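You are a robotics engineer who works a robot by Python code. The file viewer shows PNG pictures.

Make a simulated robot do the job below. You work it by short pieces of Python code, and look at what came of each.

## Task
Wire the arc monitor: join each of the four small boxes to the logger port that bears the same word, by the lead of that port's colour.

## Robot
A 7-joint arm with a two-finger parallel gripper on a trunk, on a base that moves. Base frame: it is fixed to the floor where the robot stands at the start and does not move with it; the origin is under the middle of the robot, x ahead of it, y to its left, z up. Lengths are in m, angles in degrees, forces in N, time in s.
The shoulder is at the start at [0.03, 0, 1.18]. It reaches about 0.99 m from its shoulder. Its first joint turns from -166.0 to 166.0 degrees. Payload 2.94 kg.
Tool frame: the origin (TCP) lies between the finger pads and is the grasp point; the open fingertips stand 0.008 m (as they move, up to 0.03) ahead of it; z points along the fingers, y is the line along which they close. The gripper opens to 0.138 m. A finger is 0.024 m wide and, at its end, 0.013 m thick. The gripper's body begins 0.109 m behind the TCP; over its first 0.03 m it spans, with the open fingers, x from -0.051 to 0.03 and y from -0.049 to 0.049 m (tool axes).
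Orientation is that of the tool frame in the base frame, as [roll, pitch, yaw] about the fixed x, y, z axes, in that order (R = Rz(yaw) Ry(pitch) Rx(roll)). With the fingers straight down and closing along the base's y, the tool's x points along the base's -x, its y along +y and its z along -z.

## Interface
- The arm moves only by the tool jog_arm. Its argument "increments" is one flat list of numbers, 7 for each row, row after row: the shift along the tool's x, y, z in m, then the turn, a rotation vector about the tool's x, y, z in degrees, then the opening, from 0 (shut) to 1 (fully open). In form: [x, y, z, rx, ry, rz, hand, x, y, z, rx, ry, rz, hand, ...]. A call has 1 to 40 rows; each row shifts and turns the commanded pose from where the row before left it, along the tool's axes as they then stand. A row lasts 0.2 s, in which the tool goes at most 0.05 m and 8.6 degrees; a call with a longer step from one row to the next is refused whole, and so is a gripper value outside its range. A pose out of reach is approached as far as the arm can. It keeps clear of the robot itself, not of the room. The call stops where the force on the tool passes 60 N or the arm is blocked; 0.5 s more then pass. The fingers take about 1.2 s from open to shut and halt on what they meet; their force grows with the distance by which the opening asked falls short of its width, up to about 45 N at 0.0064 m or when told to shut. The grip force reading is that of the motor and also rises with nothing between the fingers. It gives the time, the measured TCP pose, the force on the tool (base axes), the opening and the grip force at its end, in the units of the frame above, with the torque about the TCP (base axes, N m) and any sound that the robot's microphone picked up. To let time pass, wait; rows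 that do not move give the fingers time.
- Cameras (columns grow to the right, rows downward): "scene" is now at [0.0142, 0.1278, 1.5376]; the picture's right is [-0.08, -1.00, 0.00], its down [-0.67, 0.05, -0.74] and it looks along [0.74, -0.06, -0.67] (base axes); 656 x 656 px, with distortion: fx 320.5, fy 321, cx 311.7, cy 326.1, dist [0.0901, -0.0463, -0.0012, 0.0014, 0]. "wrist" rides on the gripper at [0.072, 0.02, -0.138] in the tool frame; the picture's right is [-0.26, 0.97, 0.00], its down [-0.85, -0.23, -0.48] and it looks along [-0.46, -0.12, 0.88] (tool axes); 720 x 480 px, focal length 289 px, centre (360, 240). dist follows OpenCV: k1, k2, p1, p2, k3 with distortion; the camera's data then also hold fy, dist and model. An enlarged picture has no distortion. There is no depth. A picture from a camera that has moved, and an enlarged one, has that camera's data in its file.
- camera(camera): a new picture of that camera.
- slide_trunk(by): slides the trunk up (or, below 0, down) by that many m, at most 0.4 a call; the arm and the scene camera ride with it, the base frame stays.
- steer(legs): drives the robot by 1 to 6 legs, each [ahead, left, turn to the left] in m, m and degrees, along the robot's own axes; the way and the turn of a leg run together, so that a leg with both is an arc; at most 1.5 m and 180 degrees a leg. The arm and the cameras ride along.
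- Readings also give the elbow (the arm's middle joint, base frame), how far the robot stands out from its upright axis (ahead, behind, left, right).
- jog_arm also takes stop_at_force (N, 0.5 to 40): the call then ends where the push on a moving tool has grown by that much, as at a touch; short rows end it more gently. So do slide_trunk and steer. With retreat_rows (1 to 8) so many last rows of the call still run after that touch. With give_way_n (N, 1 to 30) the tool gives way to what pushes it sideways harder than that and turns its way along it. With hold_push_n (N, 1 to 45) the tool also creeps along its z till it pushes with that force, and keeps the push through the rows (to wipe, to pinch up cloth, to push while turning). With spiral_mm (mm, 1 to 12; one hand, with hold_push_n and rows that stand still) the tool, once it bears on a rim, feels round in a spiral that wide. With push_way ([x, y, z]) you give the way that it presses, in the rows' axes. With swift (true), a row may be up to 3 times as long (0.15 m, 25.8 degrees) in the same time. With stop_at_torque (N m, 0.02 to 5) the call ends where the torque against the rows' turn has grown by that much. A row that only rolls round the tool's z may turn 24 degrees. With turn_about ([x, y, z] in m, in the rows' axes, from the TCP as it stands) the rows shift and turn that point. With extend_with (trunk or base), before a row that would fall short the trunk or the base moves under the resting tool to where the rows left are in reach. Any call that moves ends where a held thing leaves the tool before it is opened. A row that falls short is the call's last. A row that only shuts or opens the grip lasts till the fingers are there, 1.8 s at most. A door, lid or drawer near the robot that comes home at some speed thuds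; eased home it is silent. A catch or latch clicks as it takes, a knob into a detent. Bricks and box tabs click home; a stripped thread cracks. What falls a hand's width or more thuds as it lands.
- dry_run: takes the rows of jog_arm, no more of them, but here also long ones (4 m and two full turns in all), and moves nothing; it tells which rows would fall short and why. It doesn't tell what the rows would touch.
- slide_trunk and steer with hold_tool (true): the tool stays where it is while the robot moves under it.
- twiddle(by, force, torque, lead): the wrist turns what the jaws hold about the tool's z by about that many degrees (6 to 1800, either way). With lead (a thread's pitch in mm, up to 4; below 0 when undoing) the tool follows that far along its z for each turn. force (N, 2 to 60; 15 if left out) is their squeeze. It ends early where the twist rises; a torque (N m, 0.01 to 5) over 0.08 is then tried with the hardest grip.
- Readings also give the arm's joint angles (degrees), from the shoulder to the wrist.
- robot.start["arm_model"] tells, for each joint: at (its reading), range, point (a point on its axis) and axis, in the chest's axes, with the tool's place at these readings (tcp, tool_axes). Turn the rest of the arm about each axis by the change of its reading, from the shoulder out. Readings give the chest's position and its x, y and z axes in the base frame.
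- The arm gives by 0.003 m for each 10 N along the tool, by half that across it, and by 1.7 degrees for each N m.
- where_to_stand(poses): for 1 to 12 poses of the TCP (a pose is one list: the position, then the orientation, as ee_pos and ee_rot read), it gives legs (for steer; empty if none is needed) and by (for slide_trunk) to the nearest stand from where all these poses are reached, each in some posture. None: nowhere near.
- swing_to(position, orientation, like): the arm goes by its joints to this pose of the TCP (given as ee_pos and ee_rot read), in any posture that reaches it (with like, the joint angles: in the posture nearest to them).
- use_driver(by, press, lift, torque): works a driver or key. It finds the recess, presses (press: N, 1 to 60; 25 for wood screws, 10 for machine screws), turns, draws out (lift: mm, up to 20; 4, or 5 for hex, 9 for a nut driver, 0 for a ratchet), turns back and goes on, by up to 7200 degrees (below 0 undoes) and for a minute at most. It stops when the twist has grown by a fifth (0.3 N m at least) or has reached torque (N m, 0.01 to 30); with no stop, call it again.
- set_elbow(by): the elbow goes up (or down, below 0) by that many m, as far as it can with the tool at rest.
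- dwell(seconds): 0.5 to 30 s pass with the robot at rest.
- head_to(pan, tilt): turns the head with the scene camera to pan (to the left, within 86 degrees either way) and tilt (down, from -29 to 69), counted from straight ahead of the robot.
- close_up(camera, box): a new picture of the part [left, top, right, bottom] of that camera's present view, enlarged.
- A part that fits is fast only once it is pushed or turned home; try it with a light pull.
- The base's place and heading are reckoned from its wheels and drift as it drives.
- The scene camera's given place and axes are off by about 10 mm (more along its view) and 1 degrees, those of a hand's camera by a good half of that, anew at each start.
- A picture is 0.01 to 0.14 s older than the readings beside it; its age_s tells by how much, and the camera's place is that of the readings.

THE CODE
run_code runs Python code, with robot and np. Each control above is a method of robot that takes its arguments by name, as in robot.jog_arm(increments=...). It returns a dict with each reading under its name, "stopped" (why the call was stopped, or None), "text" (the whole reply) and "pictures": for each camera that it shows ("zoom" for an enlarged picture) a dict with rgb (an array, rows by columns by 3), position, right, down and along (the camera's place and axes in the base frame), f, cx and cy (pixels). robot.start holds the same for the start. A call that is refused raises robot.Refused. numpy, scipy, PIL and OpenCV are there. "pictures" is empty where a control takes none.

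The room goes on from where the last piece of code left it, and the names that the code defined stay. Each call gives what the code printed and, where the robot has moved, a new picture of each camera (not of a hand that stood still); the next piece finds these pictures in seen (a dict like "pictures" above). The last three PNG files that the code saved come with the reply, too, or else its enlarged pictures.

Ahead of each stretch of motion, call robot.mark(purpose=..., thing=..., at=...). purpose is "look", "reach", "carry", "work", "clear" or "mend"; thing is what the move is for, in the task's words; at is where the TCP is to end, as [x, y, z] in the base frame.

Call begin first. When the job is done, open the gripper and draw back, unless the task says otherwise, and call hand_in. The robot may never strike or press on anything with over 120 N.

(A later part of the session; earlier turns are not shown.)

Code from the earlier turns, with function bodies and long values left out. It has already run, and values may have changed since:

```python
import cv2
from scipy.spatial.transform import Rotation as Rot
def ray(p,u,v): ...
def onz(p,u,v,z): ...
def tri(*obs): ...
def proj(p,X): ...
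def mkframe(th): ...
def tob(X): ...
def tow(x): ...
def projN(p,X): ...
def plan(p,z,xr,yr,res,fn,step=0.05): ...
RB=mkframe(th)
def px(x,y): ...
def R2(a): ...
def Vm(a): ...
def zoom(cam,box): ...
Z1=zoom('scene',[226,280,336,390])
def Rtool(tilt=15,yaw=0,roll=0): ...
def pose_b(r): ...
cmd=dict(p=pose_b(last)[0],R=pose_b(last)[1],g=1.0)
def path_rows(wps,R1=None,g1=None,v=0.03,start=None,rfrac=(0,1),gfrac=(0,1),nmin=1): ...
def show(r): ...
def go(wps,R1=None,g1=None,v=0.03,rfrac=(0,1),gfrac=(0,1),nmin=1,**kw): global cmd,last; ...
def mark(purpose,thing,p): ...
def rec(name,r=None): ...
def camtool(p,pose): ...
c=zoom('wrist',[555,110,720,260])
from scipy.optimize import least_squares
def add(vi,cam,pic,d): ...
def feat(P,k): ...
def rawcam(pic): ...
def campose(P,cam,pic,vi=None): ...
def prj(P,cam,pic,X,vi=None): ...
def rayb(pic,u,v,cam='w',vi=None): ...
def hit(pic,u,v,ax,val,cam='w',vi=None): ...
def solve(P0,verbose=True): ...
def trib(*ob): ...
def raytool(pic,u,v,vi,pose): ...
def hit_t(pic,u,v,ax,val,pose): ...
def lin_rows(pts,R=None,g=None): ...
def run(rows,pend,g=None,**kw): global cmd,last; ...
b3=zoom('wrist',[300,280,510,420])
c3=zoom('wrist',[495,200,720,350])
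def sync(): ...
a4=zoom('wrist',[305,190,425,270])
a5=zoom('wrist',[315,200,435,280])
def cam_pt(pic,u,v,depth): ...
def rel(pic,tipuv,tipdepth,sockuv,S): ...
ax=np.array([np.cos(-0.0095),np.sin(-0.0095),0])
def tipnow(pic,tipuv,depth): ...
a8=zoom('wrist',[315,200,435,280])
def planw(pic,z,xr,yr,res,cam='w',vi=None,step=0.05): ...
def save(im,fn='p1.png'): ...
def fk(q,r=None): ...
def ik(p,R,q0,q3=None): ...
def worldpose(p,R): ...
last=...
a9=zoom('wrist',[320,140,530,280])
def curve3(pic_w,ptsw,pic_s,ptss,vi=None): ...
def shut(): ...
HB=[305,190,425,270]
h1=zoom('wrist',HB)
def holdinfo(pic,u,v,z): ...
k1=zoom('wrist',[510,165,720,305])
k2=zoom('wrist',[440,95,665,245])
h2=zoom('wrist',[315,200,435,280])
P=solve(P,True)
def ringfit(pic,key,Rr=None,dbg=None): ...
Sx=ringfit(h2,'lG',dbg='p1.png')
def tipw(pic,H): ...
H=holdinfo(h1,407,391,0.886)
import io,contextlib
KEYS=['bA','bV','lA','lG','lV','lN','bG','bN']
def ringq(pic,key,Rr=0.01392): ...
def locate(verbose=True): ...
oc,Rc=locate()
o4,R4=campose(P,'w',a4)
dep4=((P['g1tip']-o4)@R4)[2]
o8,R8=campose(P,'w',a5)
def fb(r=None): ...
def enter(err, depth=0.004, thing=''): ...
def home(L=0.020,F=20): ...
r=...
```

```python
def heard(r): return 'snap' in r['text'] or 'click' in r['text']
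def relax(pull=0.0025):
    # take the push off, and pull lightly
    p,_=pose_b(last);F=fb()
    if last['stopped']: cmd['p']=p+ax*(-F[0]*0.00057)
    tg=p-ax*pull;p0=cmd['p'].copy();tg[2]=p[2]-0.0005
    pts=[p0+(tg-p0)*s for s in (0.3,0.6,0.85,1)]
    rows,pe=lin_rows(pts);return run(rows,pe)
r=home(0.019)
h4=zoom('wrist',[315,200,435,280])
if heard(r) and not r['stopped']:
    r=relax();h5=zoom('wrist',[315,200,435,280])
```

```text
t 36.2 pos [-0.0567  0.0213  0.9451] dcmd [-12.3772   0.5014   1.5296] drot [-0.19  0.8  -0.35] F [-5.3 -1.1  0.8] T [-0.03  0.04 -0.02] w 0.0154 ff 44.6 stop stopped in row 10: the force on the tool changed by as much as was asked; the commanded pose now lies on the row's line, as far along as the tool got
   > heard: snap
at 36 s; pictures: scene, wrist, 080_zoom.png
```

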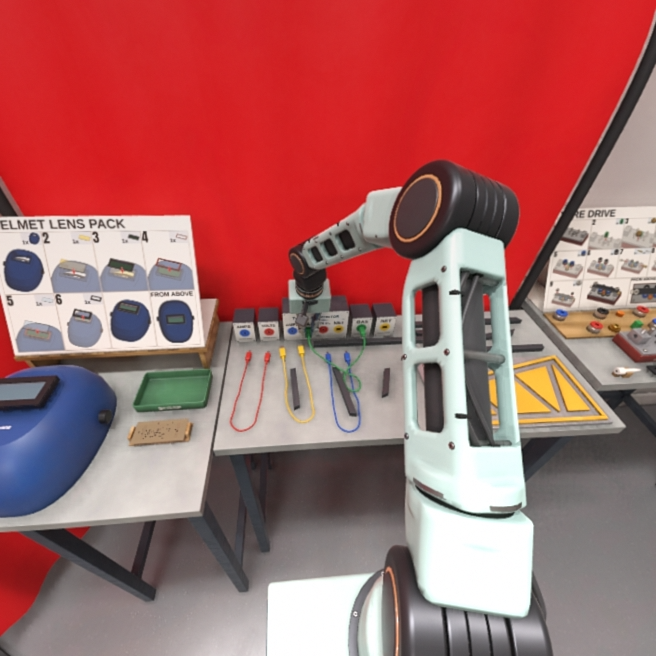

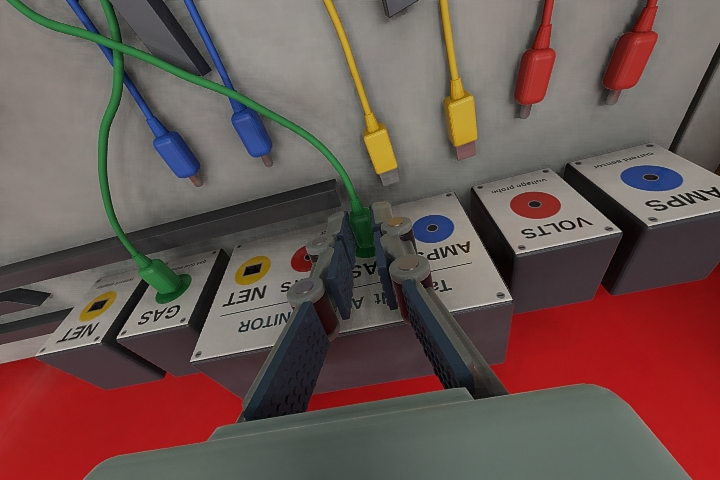

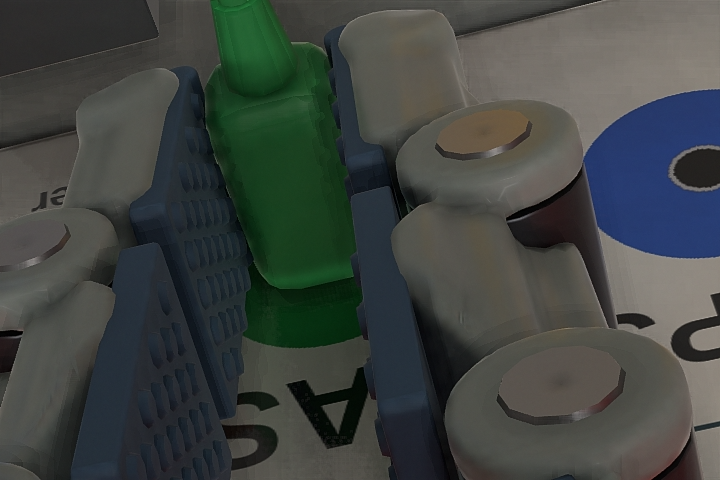

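```python
r=relax()
Zs=zoom('scene',[222,270,422,470]);Zg=zoom('scene',[275,310,385,420]);Wn=robot.camera(camera='wrist')['pictures']['wrist']
save(planw(Zs,0.886,(-0.37,0.0),(-0.3,0.26),0.0006,'s'),'p1.png');save(Zg['rgb'],'p2.png');save(planw(Wn,0.910,(-0.25,0.0),(-0.2,0.22),0.0005),'p3.png')
```

```text
t 37.2 pos [-0.0571  0.0221  0.9437] dcmd [ 2.1223  0.8408 -0.9   ] drot [-0.1  -0.3  -0.33] F [ 5.7 -1.9  0.4] T [-0.06 -0.14 -0.03] w 0.0154 ff 45.5 stop None
at 37 s; pictures: scene, wrist, p1.png, p2.png, p3.png
```

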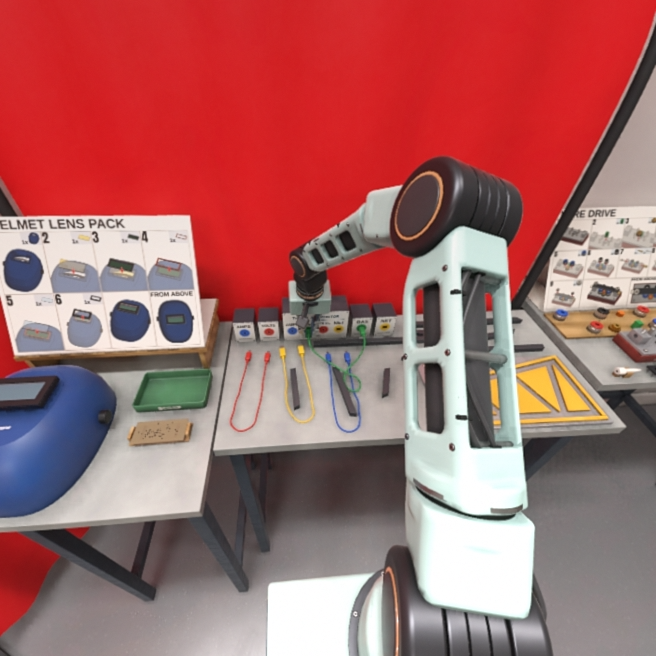

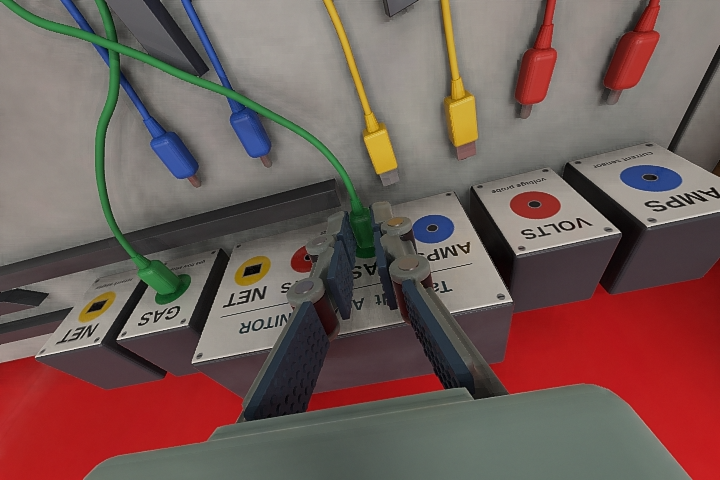

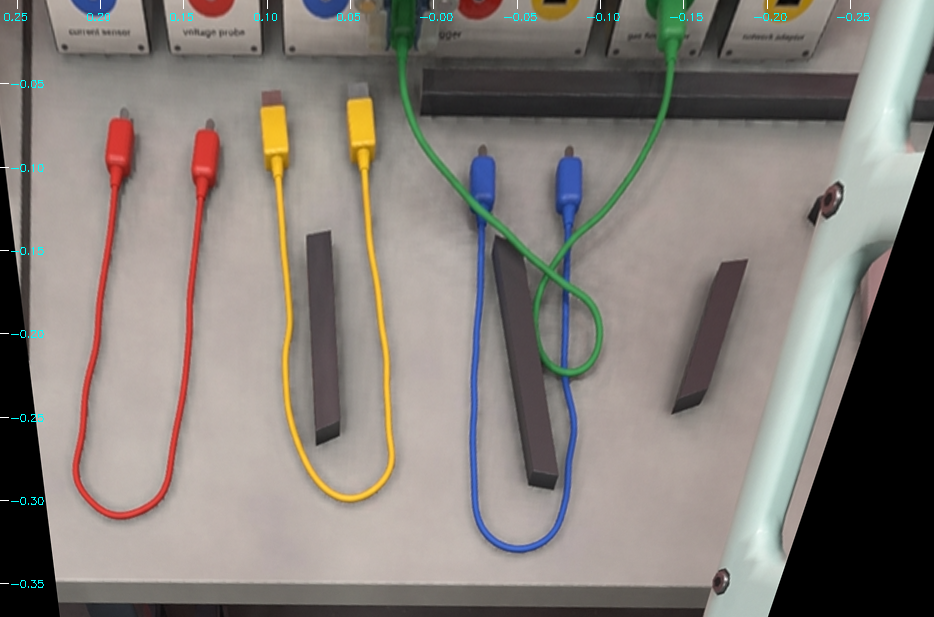

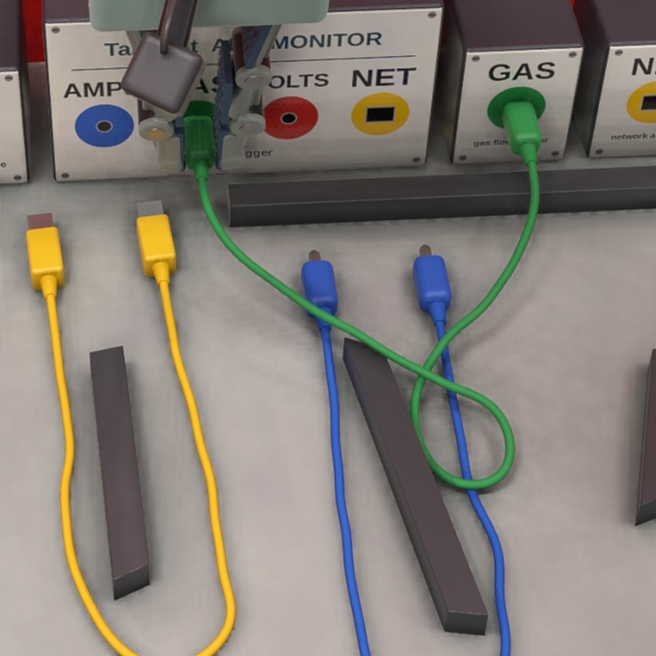

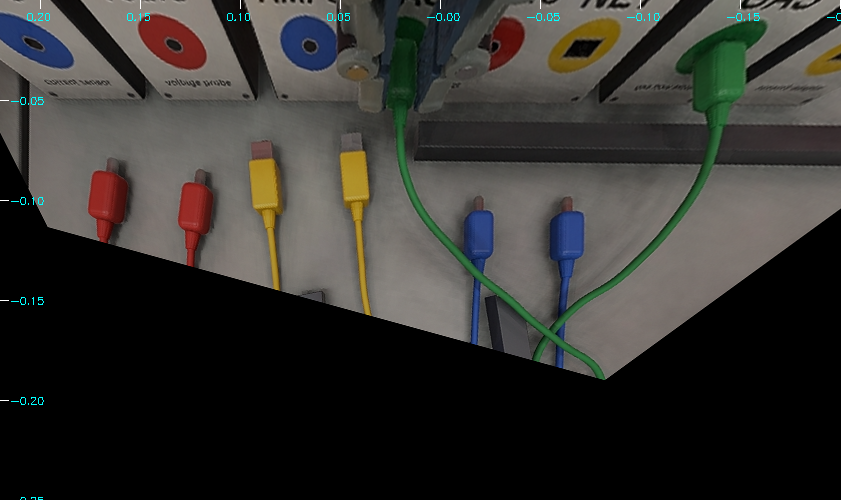

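```python
v8=rec('v8');oc,Rc=locate()
m1=zoom('wrist',[345,110,495,210])
def big(pic,box,s=3): 
    return cv2.resize(pic['rgb'][box[1]:box[3],box[0]:box[2]],None,fx=s,fy=s,interpolation=cv2.INTER_CUBIC)
save(m1['rgb'],'p1.png');save(big(k2,(40,110,330,350)),'p2.png');save(big(c3,(400,0,600,110),4),'p3.png')
```

```text
locate [('bA', 120), ('bV', 120), ('lA', 106), ('lV', 58), ('lN', 120), ('bG', 95), ('bN', 120)] dx mm [-0.9   0.46  0.91] deg [-0.04  0.   -0.06] sd [0.34 0.14 0.32] res [-0.1 -0.6 -0.2  0.6  0.7 -0.1 -0.2  0.1 -0.   0.1 -0.1  0.6 -0.1 -0.6]
at 37 s; pictures: p1.png, p2.png, p3.png
```

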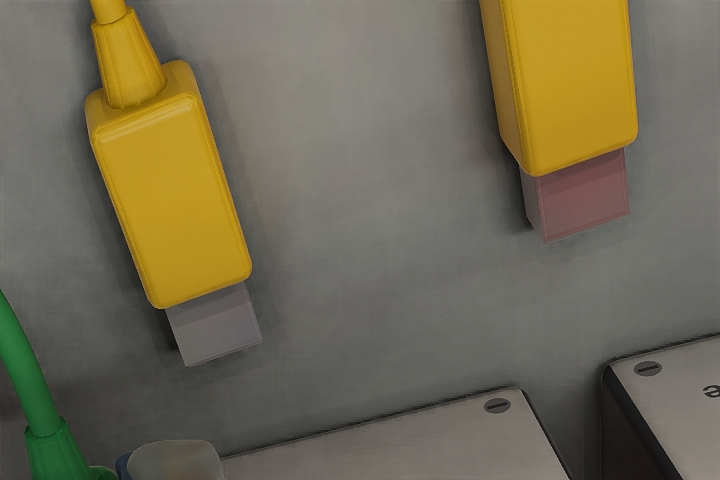

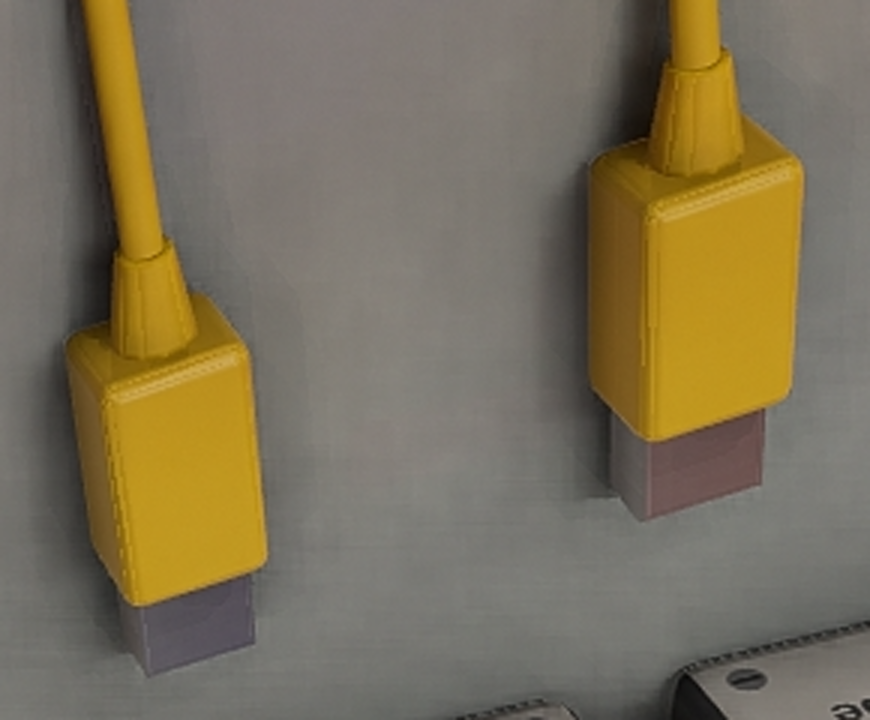

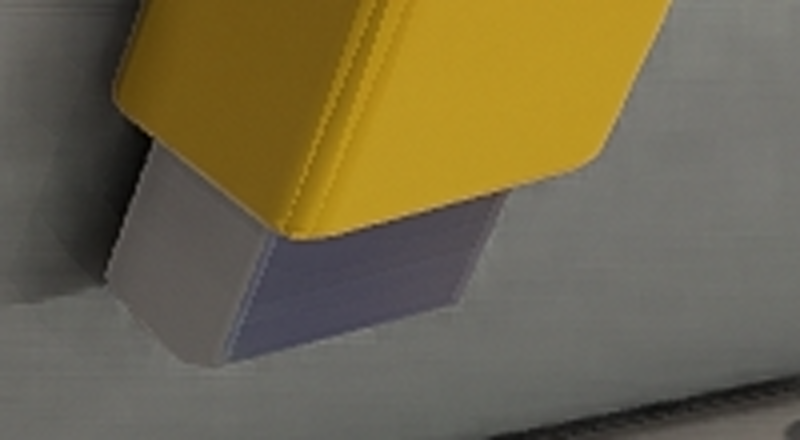

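```python
def rayL(pose,pic,u,v):
    o,Rc=pose;d=Rc@np.array([(u-pic['cx'])/pic['f'],(v-pic['cy'])/pic['f'],1]);return o,d/np.linalg.norm(d)
def hitL(pose,pic,u,v,ax_,val):
    o,d=rayL(pose,pic,u,v);return o+d*(val-o[ax_])/d[ax_]
def prjL(pose,pic,X):
    o,Rc=pose;d=(np.array(X)-o)@Rc;return np.array([pic['cx']+pic['f']*d[0]/d[2],pic['cy']+pic['f']*d[1]/d[2]])
def triR(*rays):
    A_=np.zeros((3,3));b_=np.zeros(3);rs=[]
    for o,d_ in rays:
        M=np.eye(3)-np.outer(d_,d_);A_+=M;b_+=M@o;rs.append((o,M))
    X=np.linalg.solve(A_,b_);return X,[round(float(np.linalg.norm(M@(X-o)))*1000,1) for o,M in rs]
L8=(oc,Rc)
y2R=triR(rayL(L8,m1,187,366),rayb(k2,89.7,335,'w',5),rayb(c3,456,90.4,'w',3));print(y2R)
y2L=triR(rayL(L8,m1,261,343),rayb(k2,124.4,324,'w',5),rayb(c3,514.2,75.4,'w',3));print(y2L)
y1R=triR(rayL(L8,m1,546,242),rayb(k2,255.4,283,'w',5),rayb(c,300,224,'w',1));print(y1R)
y1L=triR(rayL(L8,m1,629,213),rayb(k2,293.7,271.4,'w',5),rayb(c,337,213,'w',1));print(y1L)
print('y2 bottom',hit(c3,426,69.6,1,y2R[0][1]-0.0003,'w',3),'y1 bottom',hit(k2,243,271,1,y1R[0][1]-0.0003,'w',5))
print('y2 rel',triR(rayL(L8,m1,112,17),rayb(k2,87,193,'w',5),rayb(c,151,138,'w',1)))
print('y1 rel',triR(rayb(k2,272,130,'w',5),rayb(c,338,76,'w',1),rayb(Z1,342,472,'s')))
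print('y2 body',[hitL(L8,m1,u,v,2,0.8925) for u,v in [(156,308),(252,277),(97,135),(199,100)]])
print('socket',[hit(b3,u,v,0,feat(P,'lN')[0],'w',3)-feat(P,'lN') for u,v in [(622,92),(682,82),(702,120),(639,130)]])
print('r tips',triR(rayb(k2,401,194,'w',5),rayb(c,449,135,'w',1),rayb(Z1,252.5,427,'s')),triR(rayb(k2,579,168,'w',5),rayb(c,623,109,'w',1),rayb(Z1,142.5,422,'s')))
```

```text
(array([-0.0523,  0.0401,  0.8886]), [0.2, 0.1, 0.1])
(array([-0.0531,  0.0512,  0.8886]), [0.4, 0.3, 0.1])
(array([-0.0573,  0.0916,  0.8894]), [0.1, 0.3, 0.2])
(array([-0.058 ,  0.1029,  0.8892]), [0.1, 0.1, 0.2])
y2 bottom [-0.0518  0.0398  0.8806] y1 bottom [-0.0569  0.0913  0.8811]
y2 rel (array([-0.1012,  0.0415,  0.8842]), [0.2, 0.2, 0.4])
y1 rel (array([-0.106 ,  0.0927,  0.8854]), [0.4, 0.2, 0.5])
y2 body [array([-0.065 ,  0.038 ,  0.8925]), array([-0.0658,  0.0515,  0.8925]), array([-0.091 ,  0.0363,  0.8925]), array([-0.0916,  0.0495,  0.8925])]
socket [array([ 0.    , -0.0062, -0.0052]), array([ 0.    ,  0.0062, -0.0047]), array([0.    , 0.0064, 0.0047]), array([ 0.    , -0.0062,  0.0043])]
r tips (array([-0.0737,  0.134 ,  0.8846]), [0.3, 0.3, 0.0]) (array([-0.0672,  0.1852,  0.8851]), [0.4, 0.4, 0.0])
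at 37 s; pictures: none, as the robot has not moved
```

```python
GO=0.025/0.138
def seq(*segs,**kw):
    # segs: dicts for path_rows, joined in one call
    global cmd,last
    st=dict(cmd);rows=[]
    for s in segs:
        if 'grip' in s: rows+=[0,0,0,0,0,0,float(s['grip'])];st=dict(st,g=s['grip']);continue
        rr,st=path_rows(start=st,**s);rows+=rr
    r=robot.jog_arm(increments=rows,**kw);cmd=st;last=r;show(r)
    if r['stopped']: sync()
    return r
p0=cmd['p'].copy()
mark('clear','green lead, plug in the GAS port',p0+[-0.012,0.002,0.028])
r=seq(dict(grip=GO),dict(wps=[p0+[-0.006,0,0.018],p0+[-0.022,0.010,0.028]],v=0.02))
yaw=4.9;u_=np.array([np.cos(np.radians(yaw)),np.sin(np.radians(yaw)),0])
gp=np.array([-0.0527,0.0457,0.9125])-0.041*u_;print(gp)
mark('reach','yellow lead, plug for the NET port',gp)
r=go([gp+[-0.010,0.009,0.05],gp+[-0.006,0.009,0.024]],Rtool(15,yaw),v=0.02)
h0=zoom('wrist',[290,160,440,260]);Zg=zoom('scene',[260,300,370,410])
```

```text
t 39.1 pos [-0.083   0.0294  0.9694] dcmd [-1.7768 -1.8485 -3.2   ] drot [-0.1  -0.    0.27] F [-0.4 -0.3  0.7] T [-0.   -0.02  0.03] w 0.0249 ff 0.1 stop None
[-0.0936  0.0422  0.9125]
t 40.3 pos [-0.1009  0.0508  0.9342] dcmd [-1.311  -0.4373 -2.3   ] drot [-0.08 -0.21  0.07] F [0.3 0.6 1. ] T [-0.    0.01 -0.02] w 0.0249 ff 0.1 stop None
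at 40 s; pictures: scene, wrist, 099_zoom.png, 100_zoom.png
```

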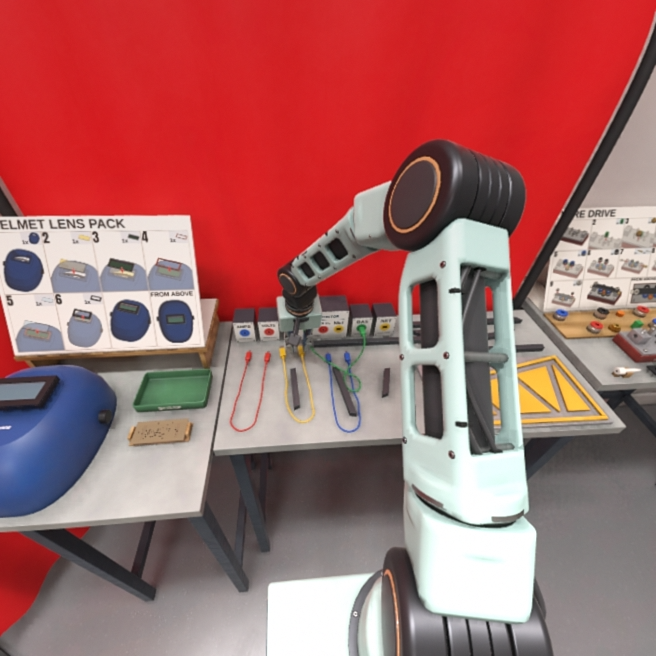

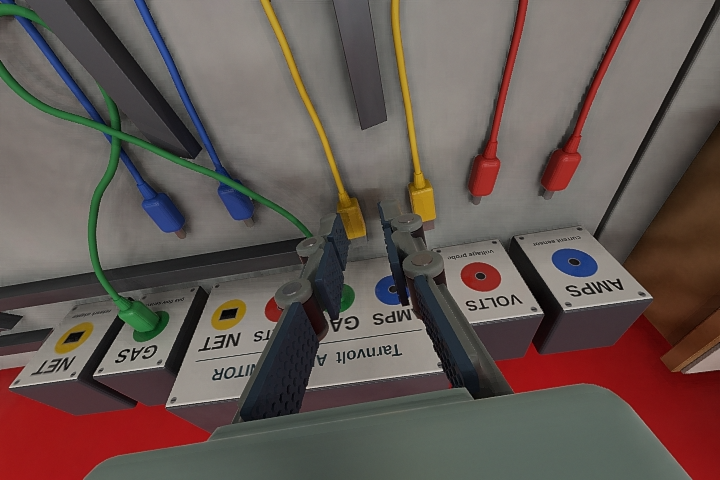

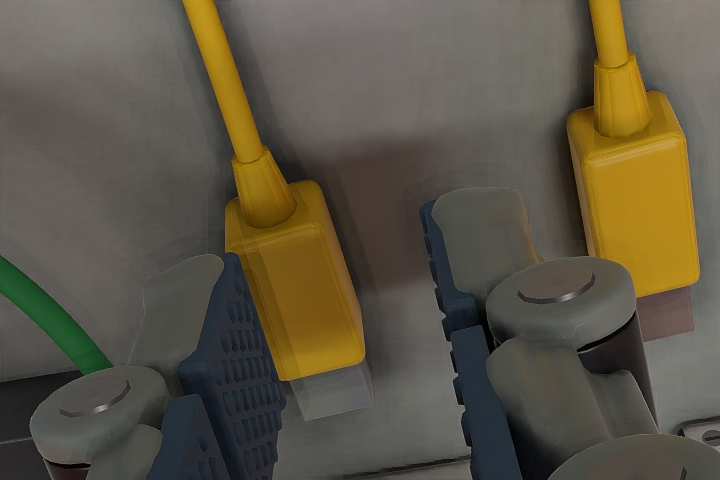

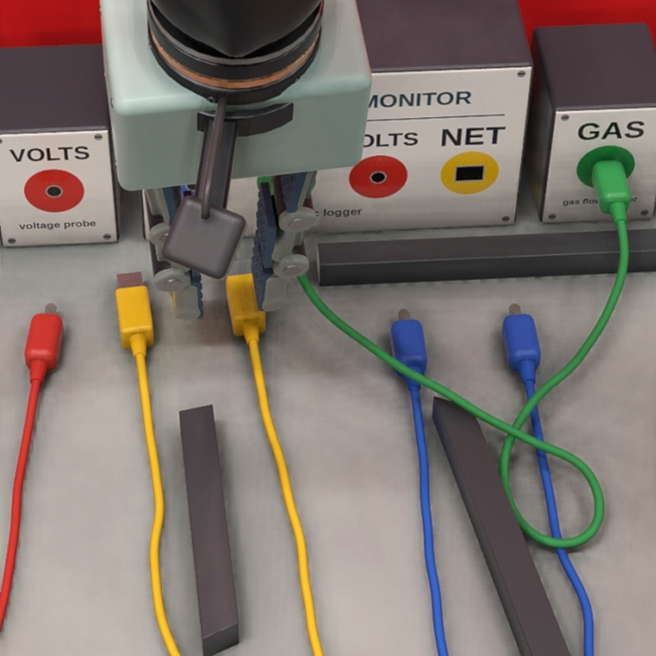

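```python
sync()
r=go([gp+[-0.003,0.002,0.017],gp+[0,0,0.009],gp+[0,0,0.0003]],v=0.006)
h0=zoom('wrist',HB)
print(prj(P,'w',h0,y2R[0]),prj(P,'w',h0,y2L[0]))
if abs(fb()[2])<3:
    r=shut();h1=zoom('wrist',HB);Lg=locate();save(h0['rgb'],'p1.png');save(h1['rgb'],'p2.png')
```

```text
t 41.9 pos [-0.0928  0.0423  0.9138] dcmd [0.7393 0.1418 1.    ] drot [-0.18 -0.22  0.05] F [-1.2  1.2  2.1] T [-0.03 -0.01 -0.05] w 0.024 ff 0.1 stop None
[346.16   418.0315] [437.1155 398.7264]
t 42.6 pos [-0.0944  0.0426  0.9131] dcmd [-0.8938  0.4117  0.3   ] drot [-0.18 -0.22  0.05] F [ 0.5 -0.2  0. ] T [ 0.02 -0.05 -0.03] w 0.0152 ff 44.1 stop None
locate [('bA', 120), ('bV', 120), ('lG', 62), ('lV', 52), ('lN', 120), ('bG', 95), ('bN', 120)] dx mm [ 0.91  0.21 -0.21] deg [-0.03 -0.03 -0.12] sd [0.26 0.16 0.39] res [-0.1 -0.3 -0.1  0.4  0.2  0.2  0.4 -0.1  0.1  0.1  0.   0.3 -0.2 -0.4]
at 43 s; pictures: scene, wrist, p1.png, p2.png
```

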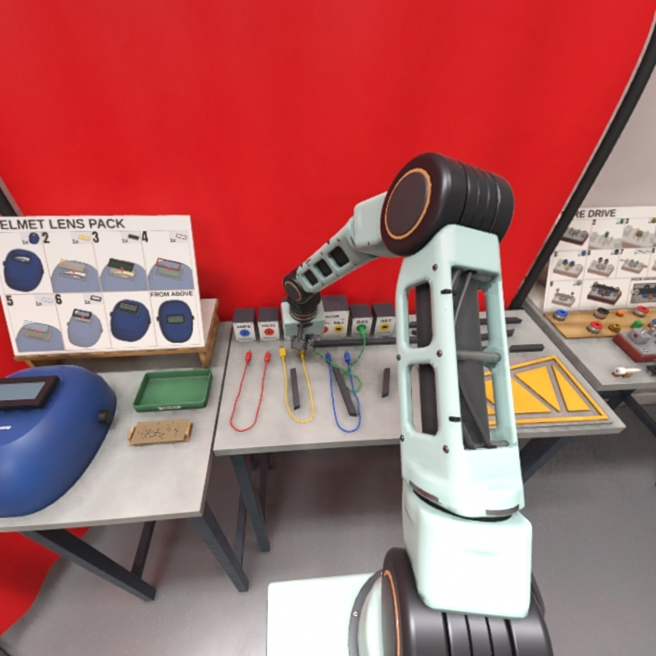

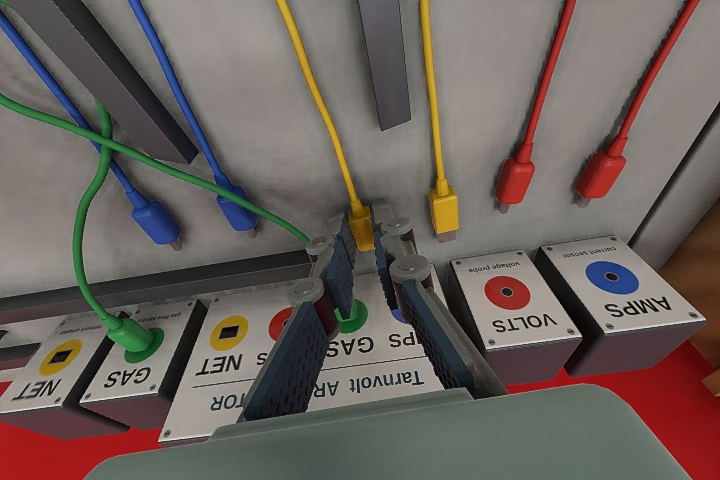

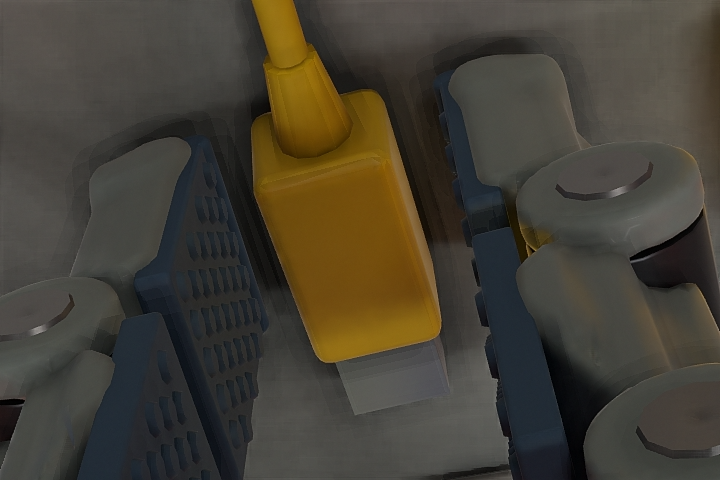

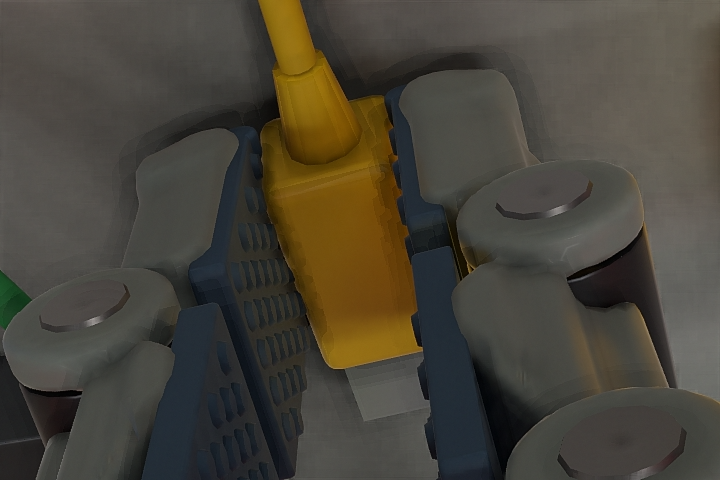

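```python
def holdY(L,pic,Ruv,Luv,reluv):
    a_=hitL(L,pic,*Ruv,2,0.8888);b_=hitL(L,pic,*Luv,2,0.8888);T=(a_+b_)/2-[0,0,0.004]
    rl=hitL(L,pic,*reluv,2,0.8848);yw=np.degrees(np.arctan2(T[1]-rl[1],T[0]-rl[0]))
    print('nose',T,'width',np.linalg.norm(a_-b_),'yaw',yw,'edge yaw',np.degrees(np.arctan2(-(b_-a_)[0],(b_-a_)[1])))
    return mkhold(L,T,yw)
def mkhold(L,T,yw):
    o,Rc=L;p,R=pose_b(last)
    return dict(cam=(T-o)@Rc,axcam=np.array([np.cos(np.radians(yw)),np.sin(np.radians(yw)),0])@Rc,upcam=np.array([0,0,1.])@Rc,tool=cmd['R'].T@(T-p),yaw=yw)
H=holdY(Lg,h1,(364,421),(456,401),(296,62))
Rn=Rtool(15,-0.55+yaw-H['yaw']);S=feat(P,'lN');tgt=S+[-0.006,0,0]-Rn@H['tool'];print(tgt)
mark('carry','yellow lead, plug to the NET port',tgt+[0.018,0,0])
sync();p0=cmd['p'].copy()
r=go([p0+[-0.008,0.005,0.03],p0+[-0.025,-0.005,0.08],[-0.125,-0.03,0.995],tgt+[-0.022,0,0.015],tgt],Rn,v=0.022,rfrac=(0.2,0.8))
def err(H,key):
    L=locate();o,Rc=L;e_=o+Rc@H['cam']-feat(P,key);a_=Rc@H['axcam'];u_=Rc@H['upcam']
    print('err mm',(e_*1000).round(2),'yaw',round(np.degrees(np.arctan2(a_[1],a_[0])),2),'pitch up',round(np.degrees(np.arcsin(a_[2])),2),'roll',round(np.degrees(-u_[1]),2))
    return e_
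E=err(H,'lN')
h2=zoom('wrist',HB);Zs=zoom('scene',[222,270,422,470]);save(h2['rgb'],'p1.png');save(planw(Zs,0.886,(-0.37,0.0),(-0.3,0.26),0.0006,'s'),'p2.png')
```

```text
nose [-0.0526  0.0451  0.8848] width 0.011187878180079056 yaw 4.882794405158218 edge yaw 4.252610473681111
[-0.0767 -0.0656  0.944 ]
t 46.1 pos [-0.0757 -0.0658  0.9455] dcmd [ 0.921  -0.2614  1.5407] drot [-0.1  -0.1   0.01] F [ 0.2 -0.2 -0.5] T [-0.03 -0.03  0.01] w 0.0152 ff 44.8 stop None
locate [('bV', 120), ('lA', 120), ('lG', 97), ('lV', 87), ('lN', 45), ('bG', 62), ('bN', 120)] dx mm [1.2  1.49 0.6 ] deg [-0.07 -0.15 -0.06] sd [0.38 0.2  0.4 ] res [-0.6  0.2  0.9 -0.4  0.3  0.2 -0.3  0.1  0.2 -0.1 -0.4  0.4  0.1 -0.1]
err mm [-6.63  1.13  0.78] yaw -0.68 pitch up -0.07 roll 0.01
at 46 s; pictures: scene, wrist, p1.png, p2.png
```

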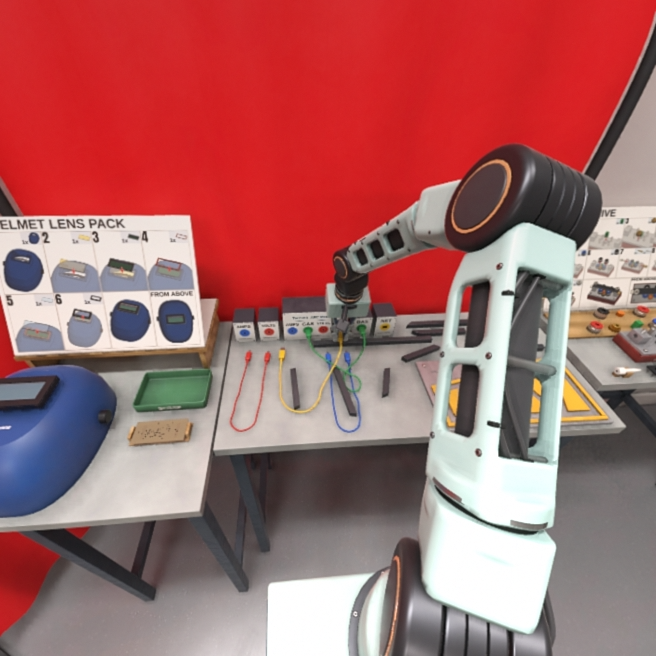

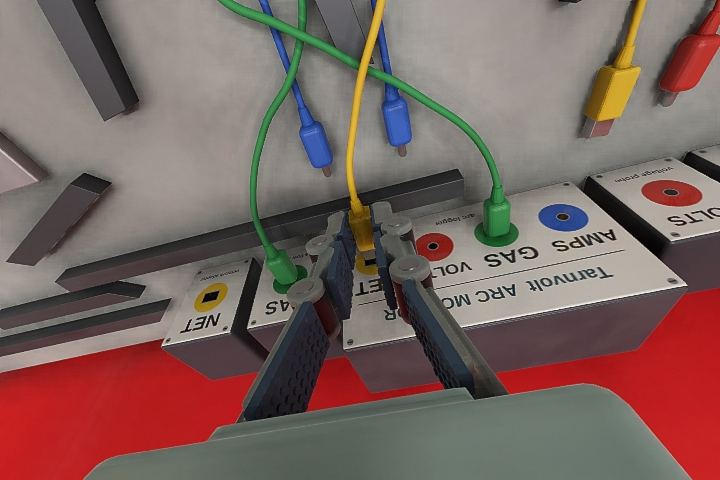

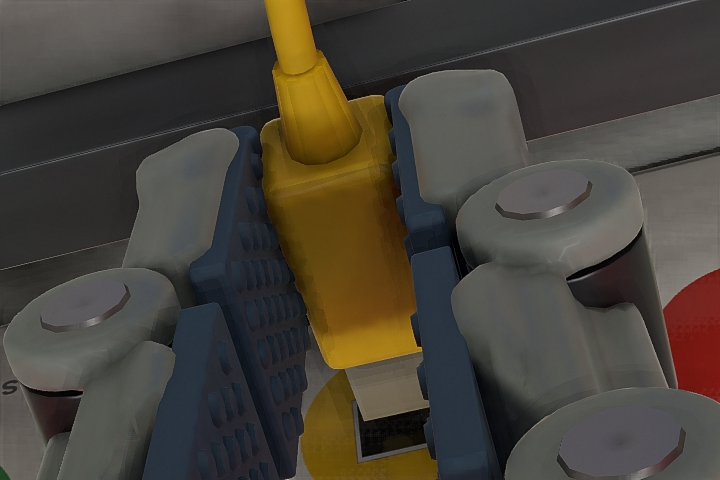

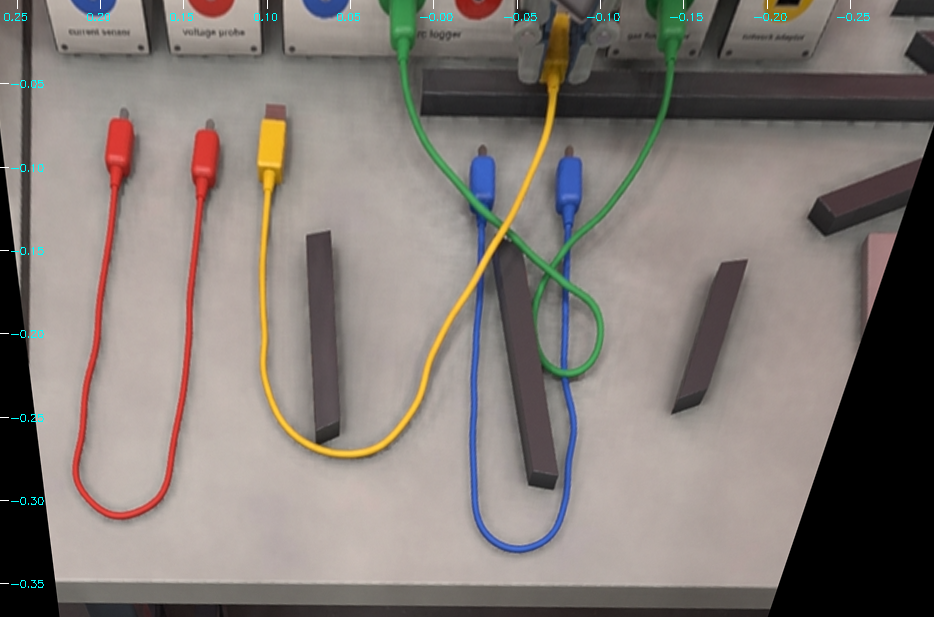

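```python
def creep(E,gap=0.002,thing=''):
    p0=cmd['p'].copy();d_=np.array([-E[0]-gap,-E[1],-E[2]])
    mark('work',thing,p0+d_+ax*0.014)
    rows,pe=lin_rows([p0+d_*[0.5,1,1],p0+d_]);return run(rows,pe)
r=creep(E,thing='yellow lead, push the plug into the NET port');E=err(H,'lN')
h2=zoom('wrist',[335,215,425,275]);save(h2['rgb'],'p1.png')
```

```text
t 47.0 pos [-0.0699 -0.066   0.9435] dcmd [2.0863 0.6589 0.3193] drot [-0.1   0.    0.01] F [-0.8  0.9  0. ] T [ 0.01 -0.02  0.  ] w 0.0152 ff 44.6 stop None
locate [('bV', 120), ('lA', 120), ('lG', 95), ('lV', 107), ('bG', 74), ('bN', 120)] dx mm [-0.02  0.62  0.46] deg [ 0.05 -0.04 -0.04] sd [0.32 0.18 0.33] res [-0.4  0.2  0.9 -0.4  0.1  0.1 -0.4  0.  -0.4  0.5  0.2 -0.3]
err mm [-1.16 -0.23 -0.8 ] yaw -0.69 pitch up -0.19 roll 0.04
at 47 s; pictures: scene, wrist, p1.png
```

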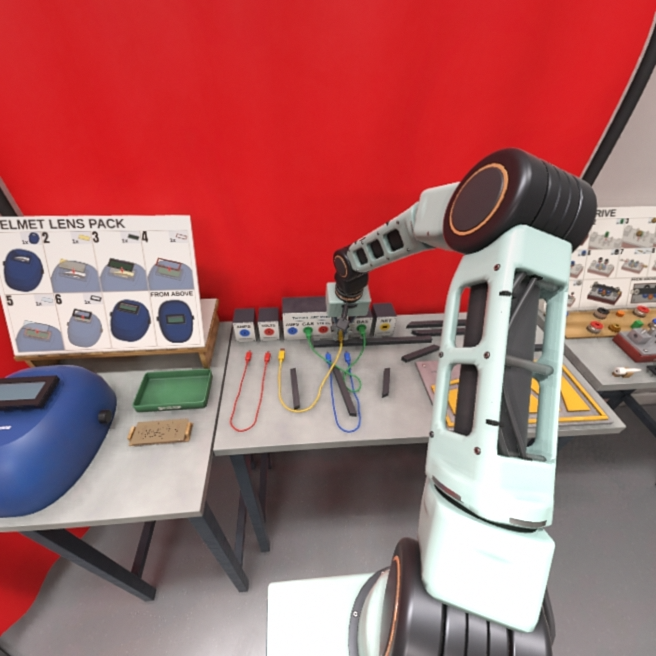

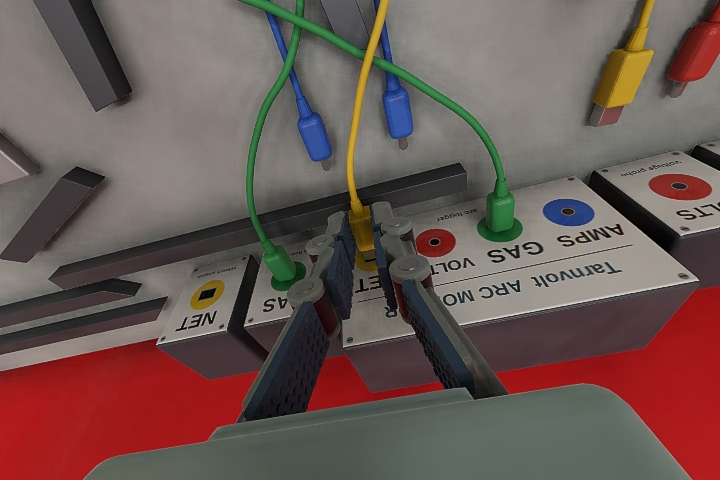

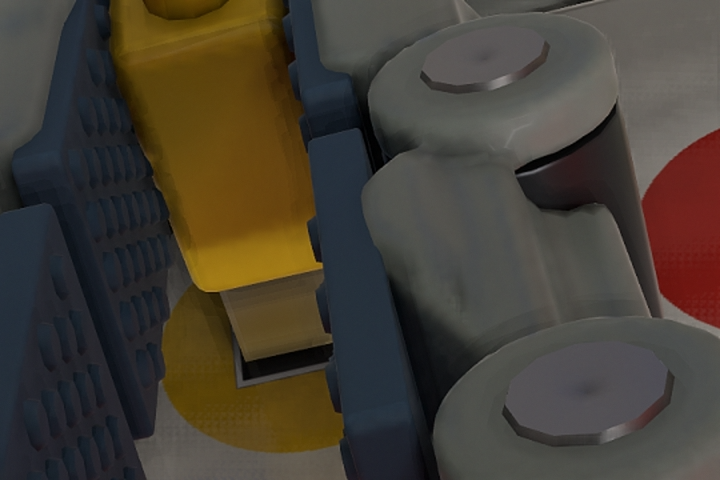

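```python
def enter(err_,depth=0.004,F=7,step=0.0015):
    p0=cmd['p'].copy();L=-err_[0]+depth;n=int(np.ceil(L/step))
    cor=np.array([0,-err_[1],-err_[2]])
    pts=[p0+cor+ax*L*i/n for i in range(1,n+1)]
    rows,pe=lin_rows(pts);r=run(rows,pe,stop_at_force=F)
    if r['stopped']: sync()
    return r
r=enter(np.array([-0.0012,-0.0003,-0.0006]),0.005)
E=err(H,'lN')
h2=zoom('wrist',[335,215,425,275]);save(h2['rgb'],'p1.png')
```

```text
t 48.3 pos [-0.0681 -0.0665  0.9447] dcmd [-2.2327 -0.0216  0.9193] drot [-0.09  0.3   0.01] F [-4.7  0.6  0.3] T [-0.02  0.05  0.  ] w 0.0152 ff 45.2 stop None
locate [('bV', 120), ('lA', 120), ('lG', 97), ('lV', 106), ('bG', 97), ('bN', 120)] dx mm [0.08 1.07 1.39] deg [ 0.04 -0.11 -0.11] sd [0.36 0.18 0.36] res [-0.5  0.3  1.  -0.4  0.3  0.1 -0.3 -0.1 -0.4  0.8  0.1 -0.4]
err mm [ 1.83 -0.06  0.23] yaw -0.69 pitch up -0.43 roll 0.02
at 48 s; pictures: scene, wrist, p1.png
```

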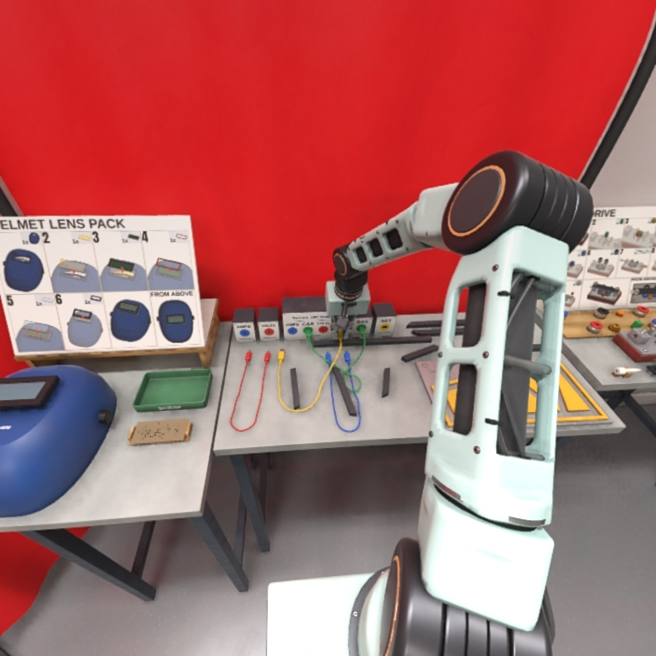

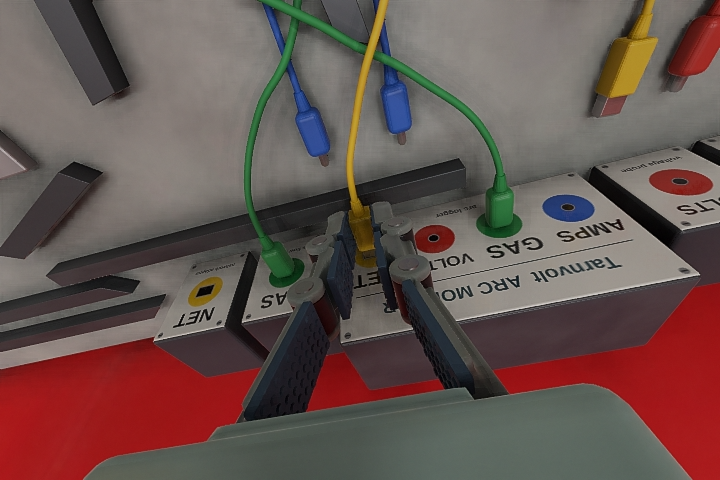

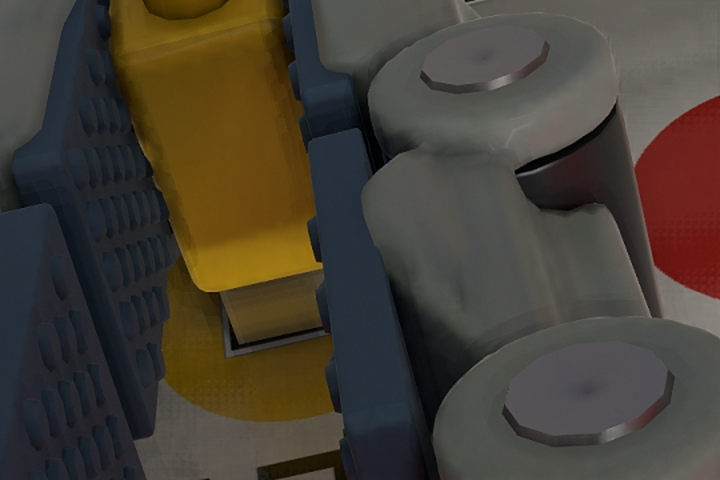

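```python
r=home(0.019,24)
E=err(H,'lN')
h2=zoom('wrist',[335,215,425,275]);save(h2['rgb'],'p1.png')
```

```text
t 50.7 pos [-0.0585 -0.0678  0.9451] dcmd [-11.624   -1.2083   0.3193] drot [-0.28  1.6  -0.04] F [-25.9   1.1   3.9] T [0.02 0.46 0.08] w 0.0152 ff 44.8 stop None
   > heard: snap
locate [('bV', 104), ('lA', 120), ('lG', 98), ('lV', 107), ('bG', 96), ('bN', 120)] dx mm [-0.06  0.35  2.38] deg [ 0.   -0.11 -0.16] sd [0.38 0.17 0.34] res [-0.5  0.4  0.8 -0.5  0.2  0.1 -0.3 -0.1 -0.5  0.8  0.1 -0.3]
err mm [10.88 -0.23  0.13] yaw -0.65 pitch up -1.71 roll -0.04
at 51 s; pictures: scene, wrist, p1.png
```

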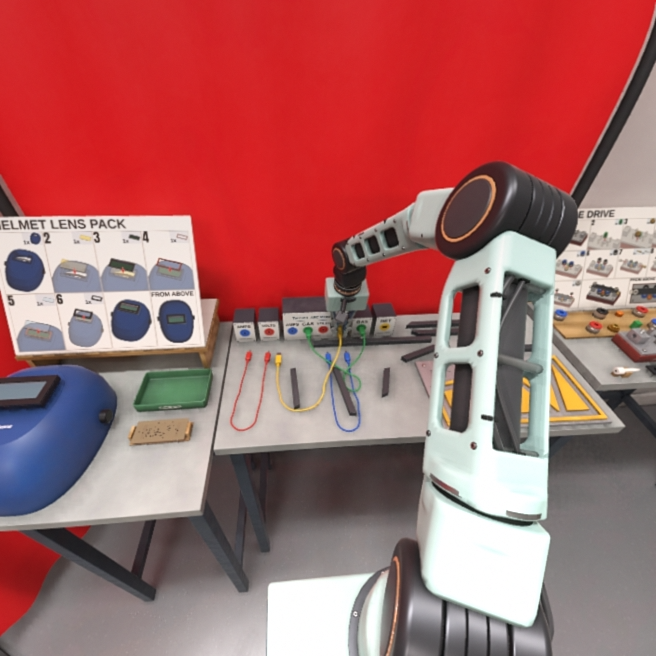

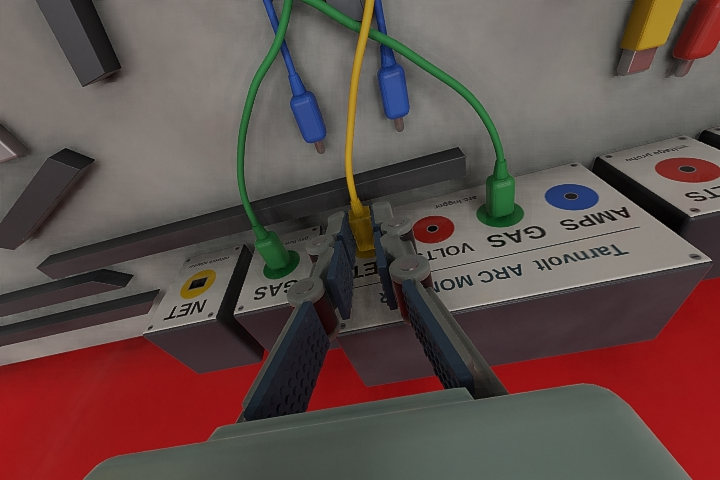

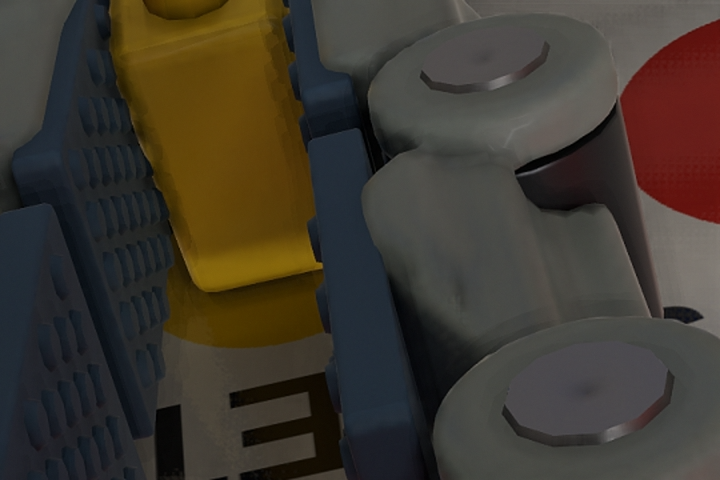

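```python
r=relax(0.002)
E=err(H,'lN')
Zs=zoom('scene',[222,270,422,470]);Zg=zoom('scene',[240,315,350,425])
save(planw(Zs,0.886,(-0.37,0.0),(-0.3,0.26),0.0006,'s'),'p2.png');save(Zg['rgb'],'p1.png')
```

```text
t 51.7 pos [-0.0597 -0.0654  0.9438] dcmd [ 0.7541  2.4096 -0.8   ] drot [-0.09  0.3   0.01] F [-0.4  1.9 -2.9] T [0.05 0.02 0.  ] w 0.0149 ff 44.5 stop None
locate [('bV', 109), ('lA', 120), ('lG', 95), ('lV', 106), ('bG', 94), ('bN', 120)] dx mm [-0.25 -0.1   0.14] deg [ 0.01  0.01 -0.23] sd [0.33 0.17 0.3 ] res [-0.5  0.3  0.8 -0.5  0.2  0.1 -0.4 -0.1 -0.5  0.8  0.2 -0.5]
err mm [10.86 -0.24  0.25] yaw -0.63 pitch up -0.43 roll 0.14
at 52 s; pictures: scene, wrist, p2.png, p1.png
```

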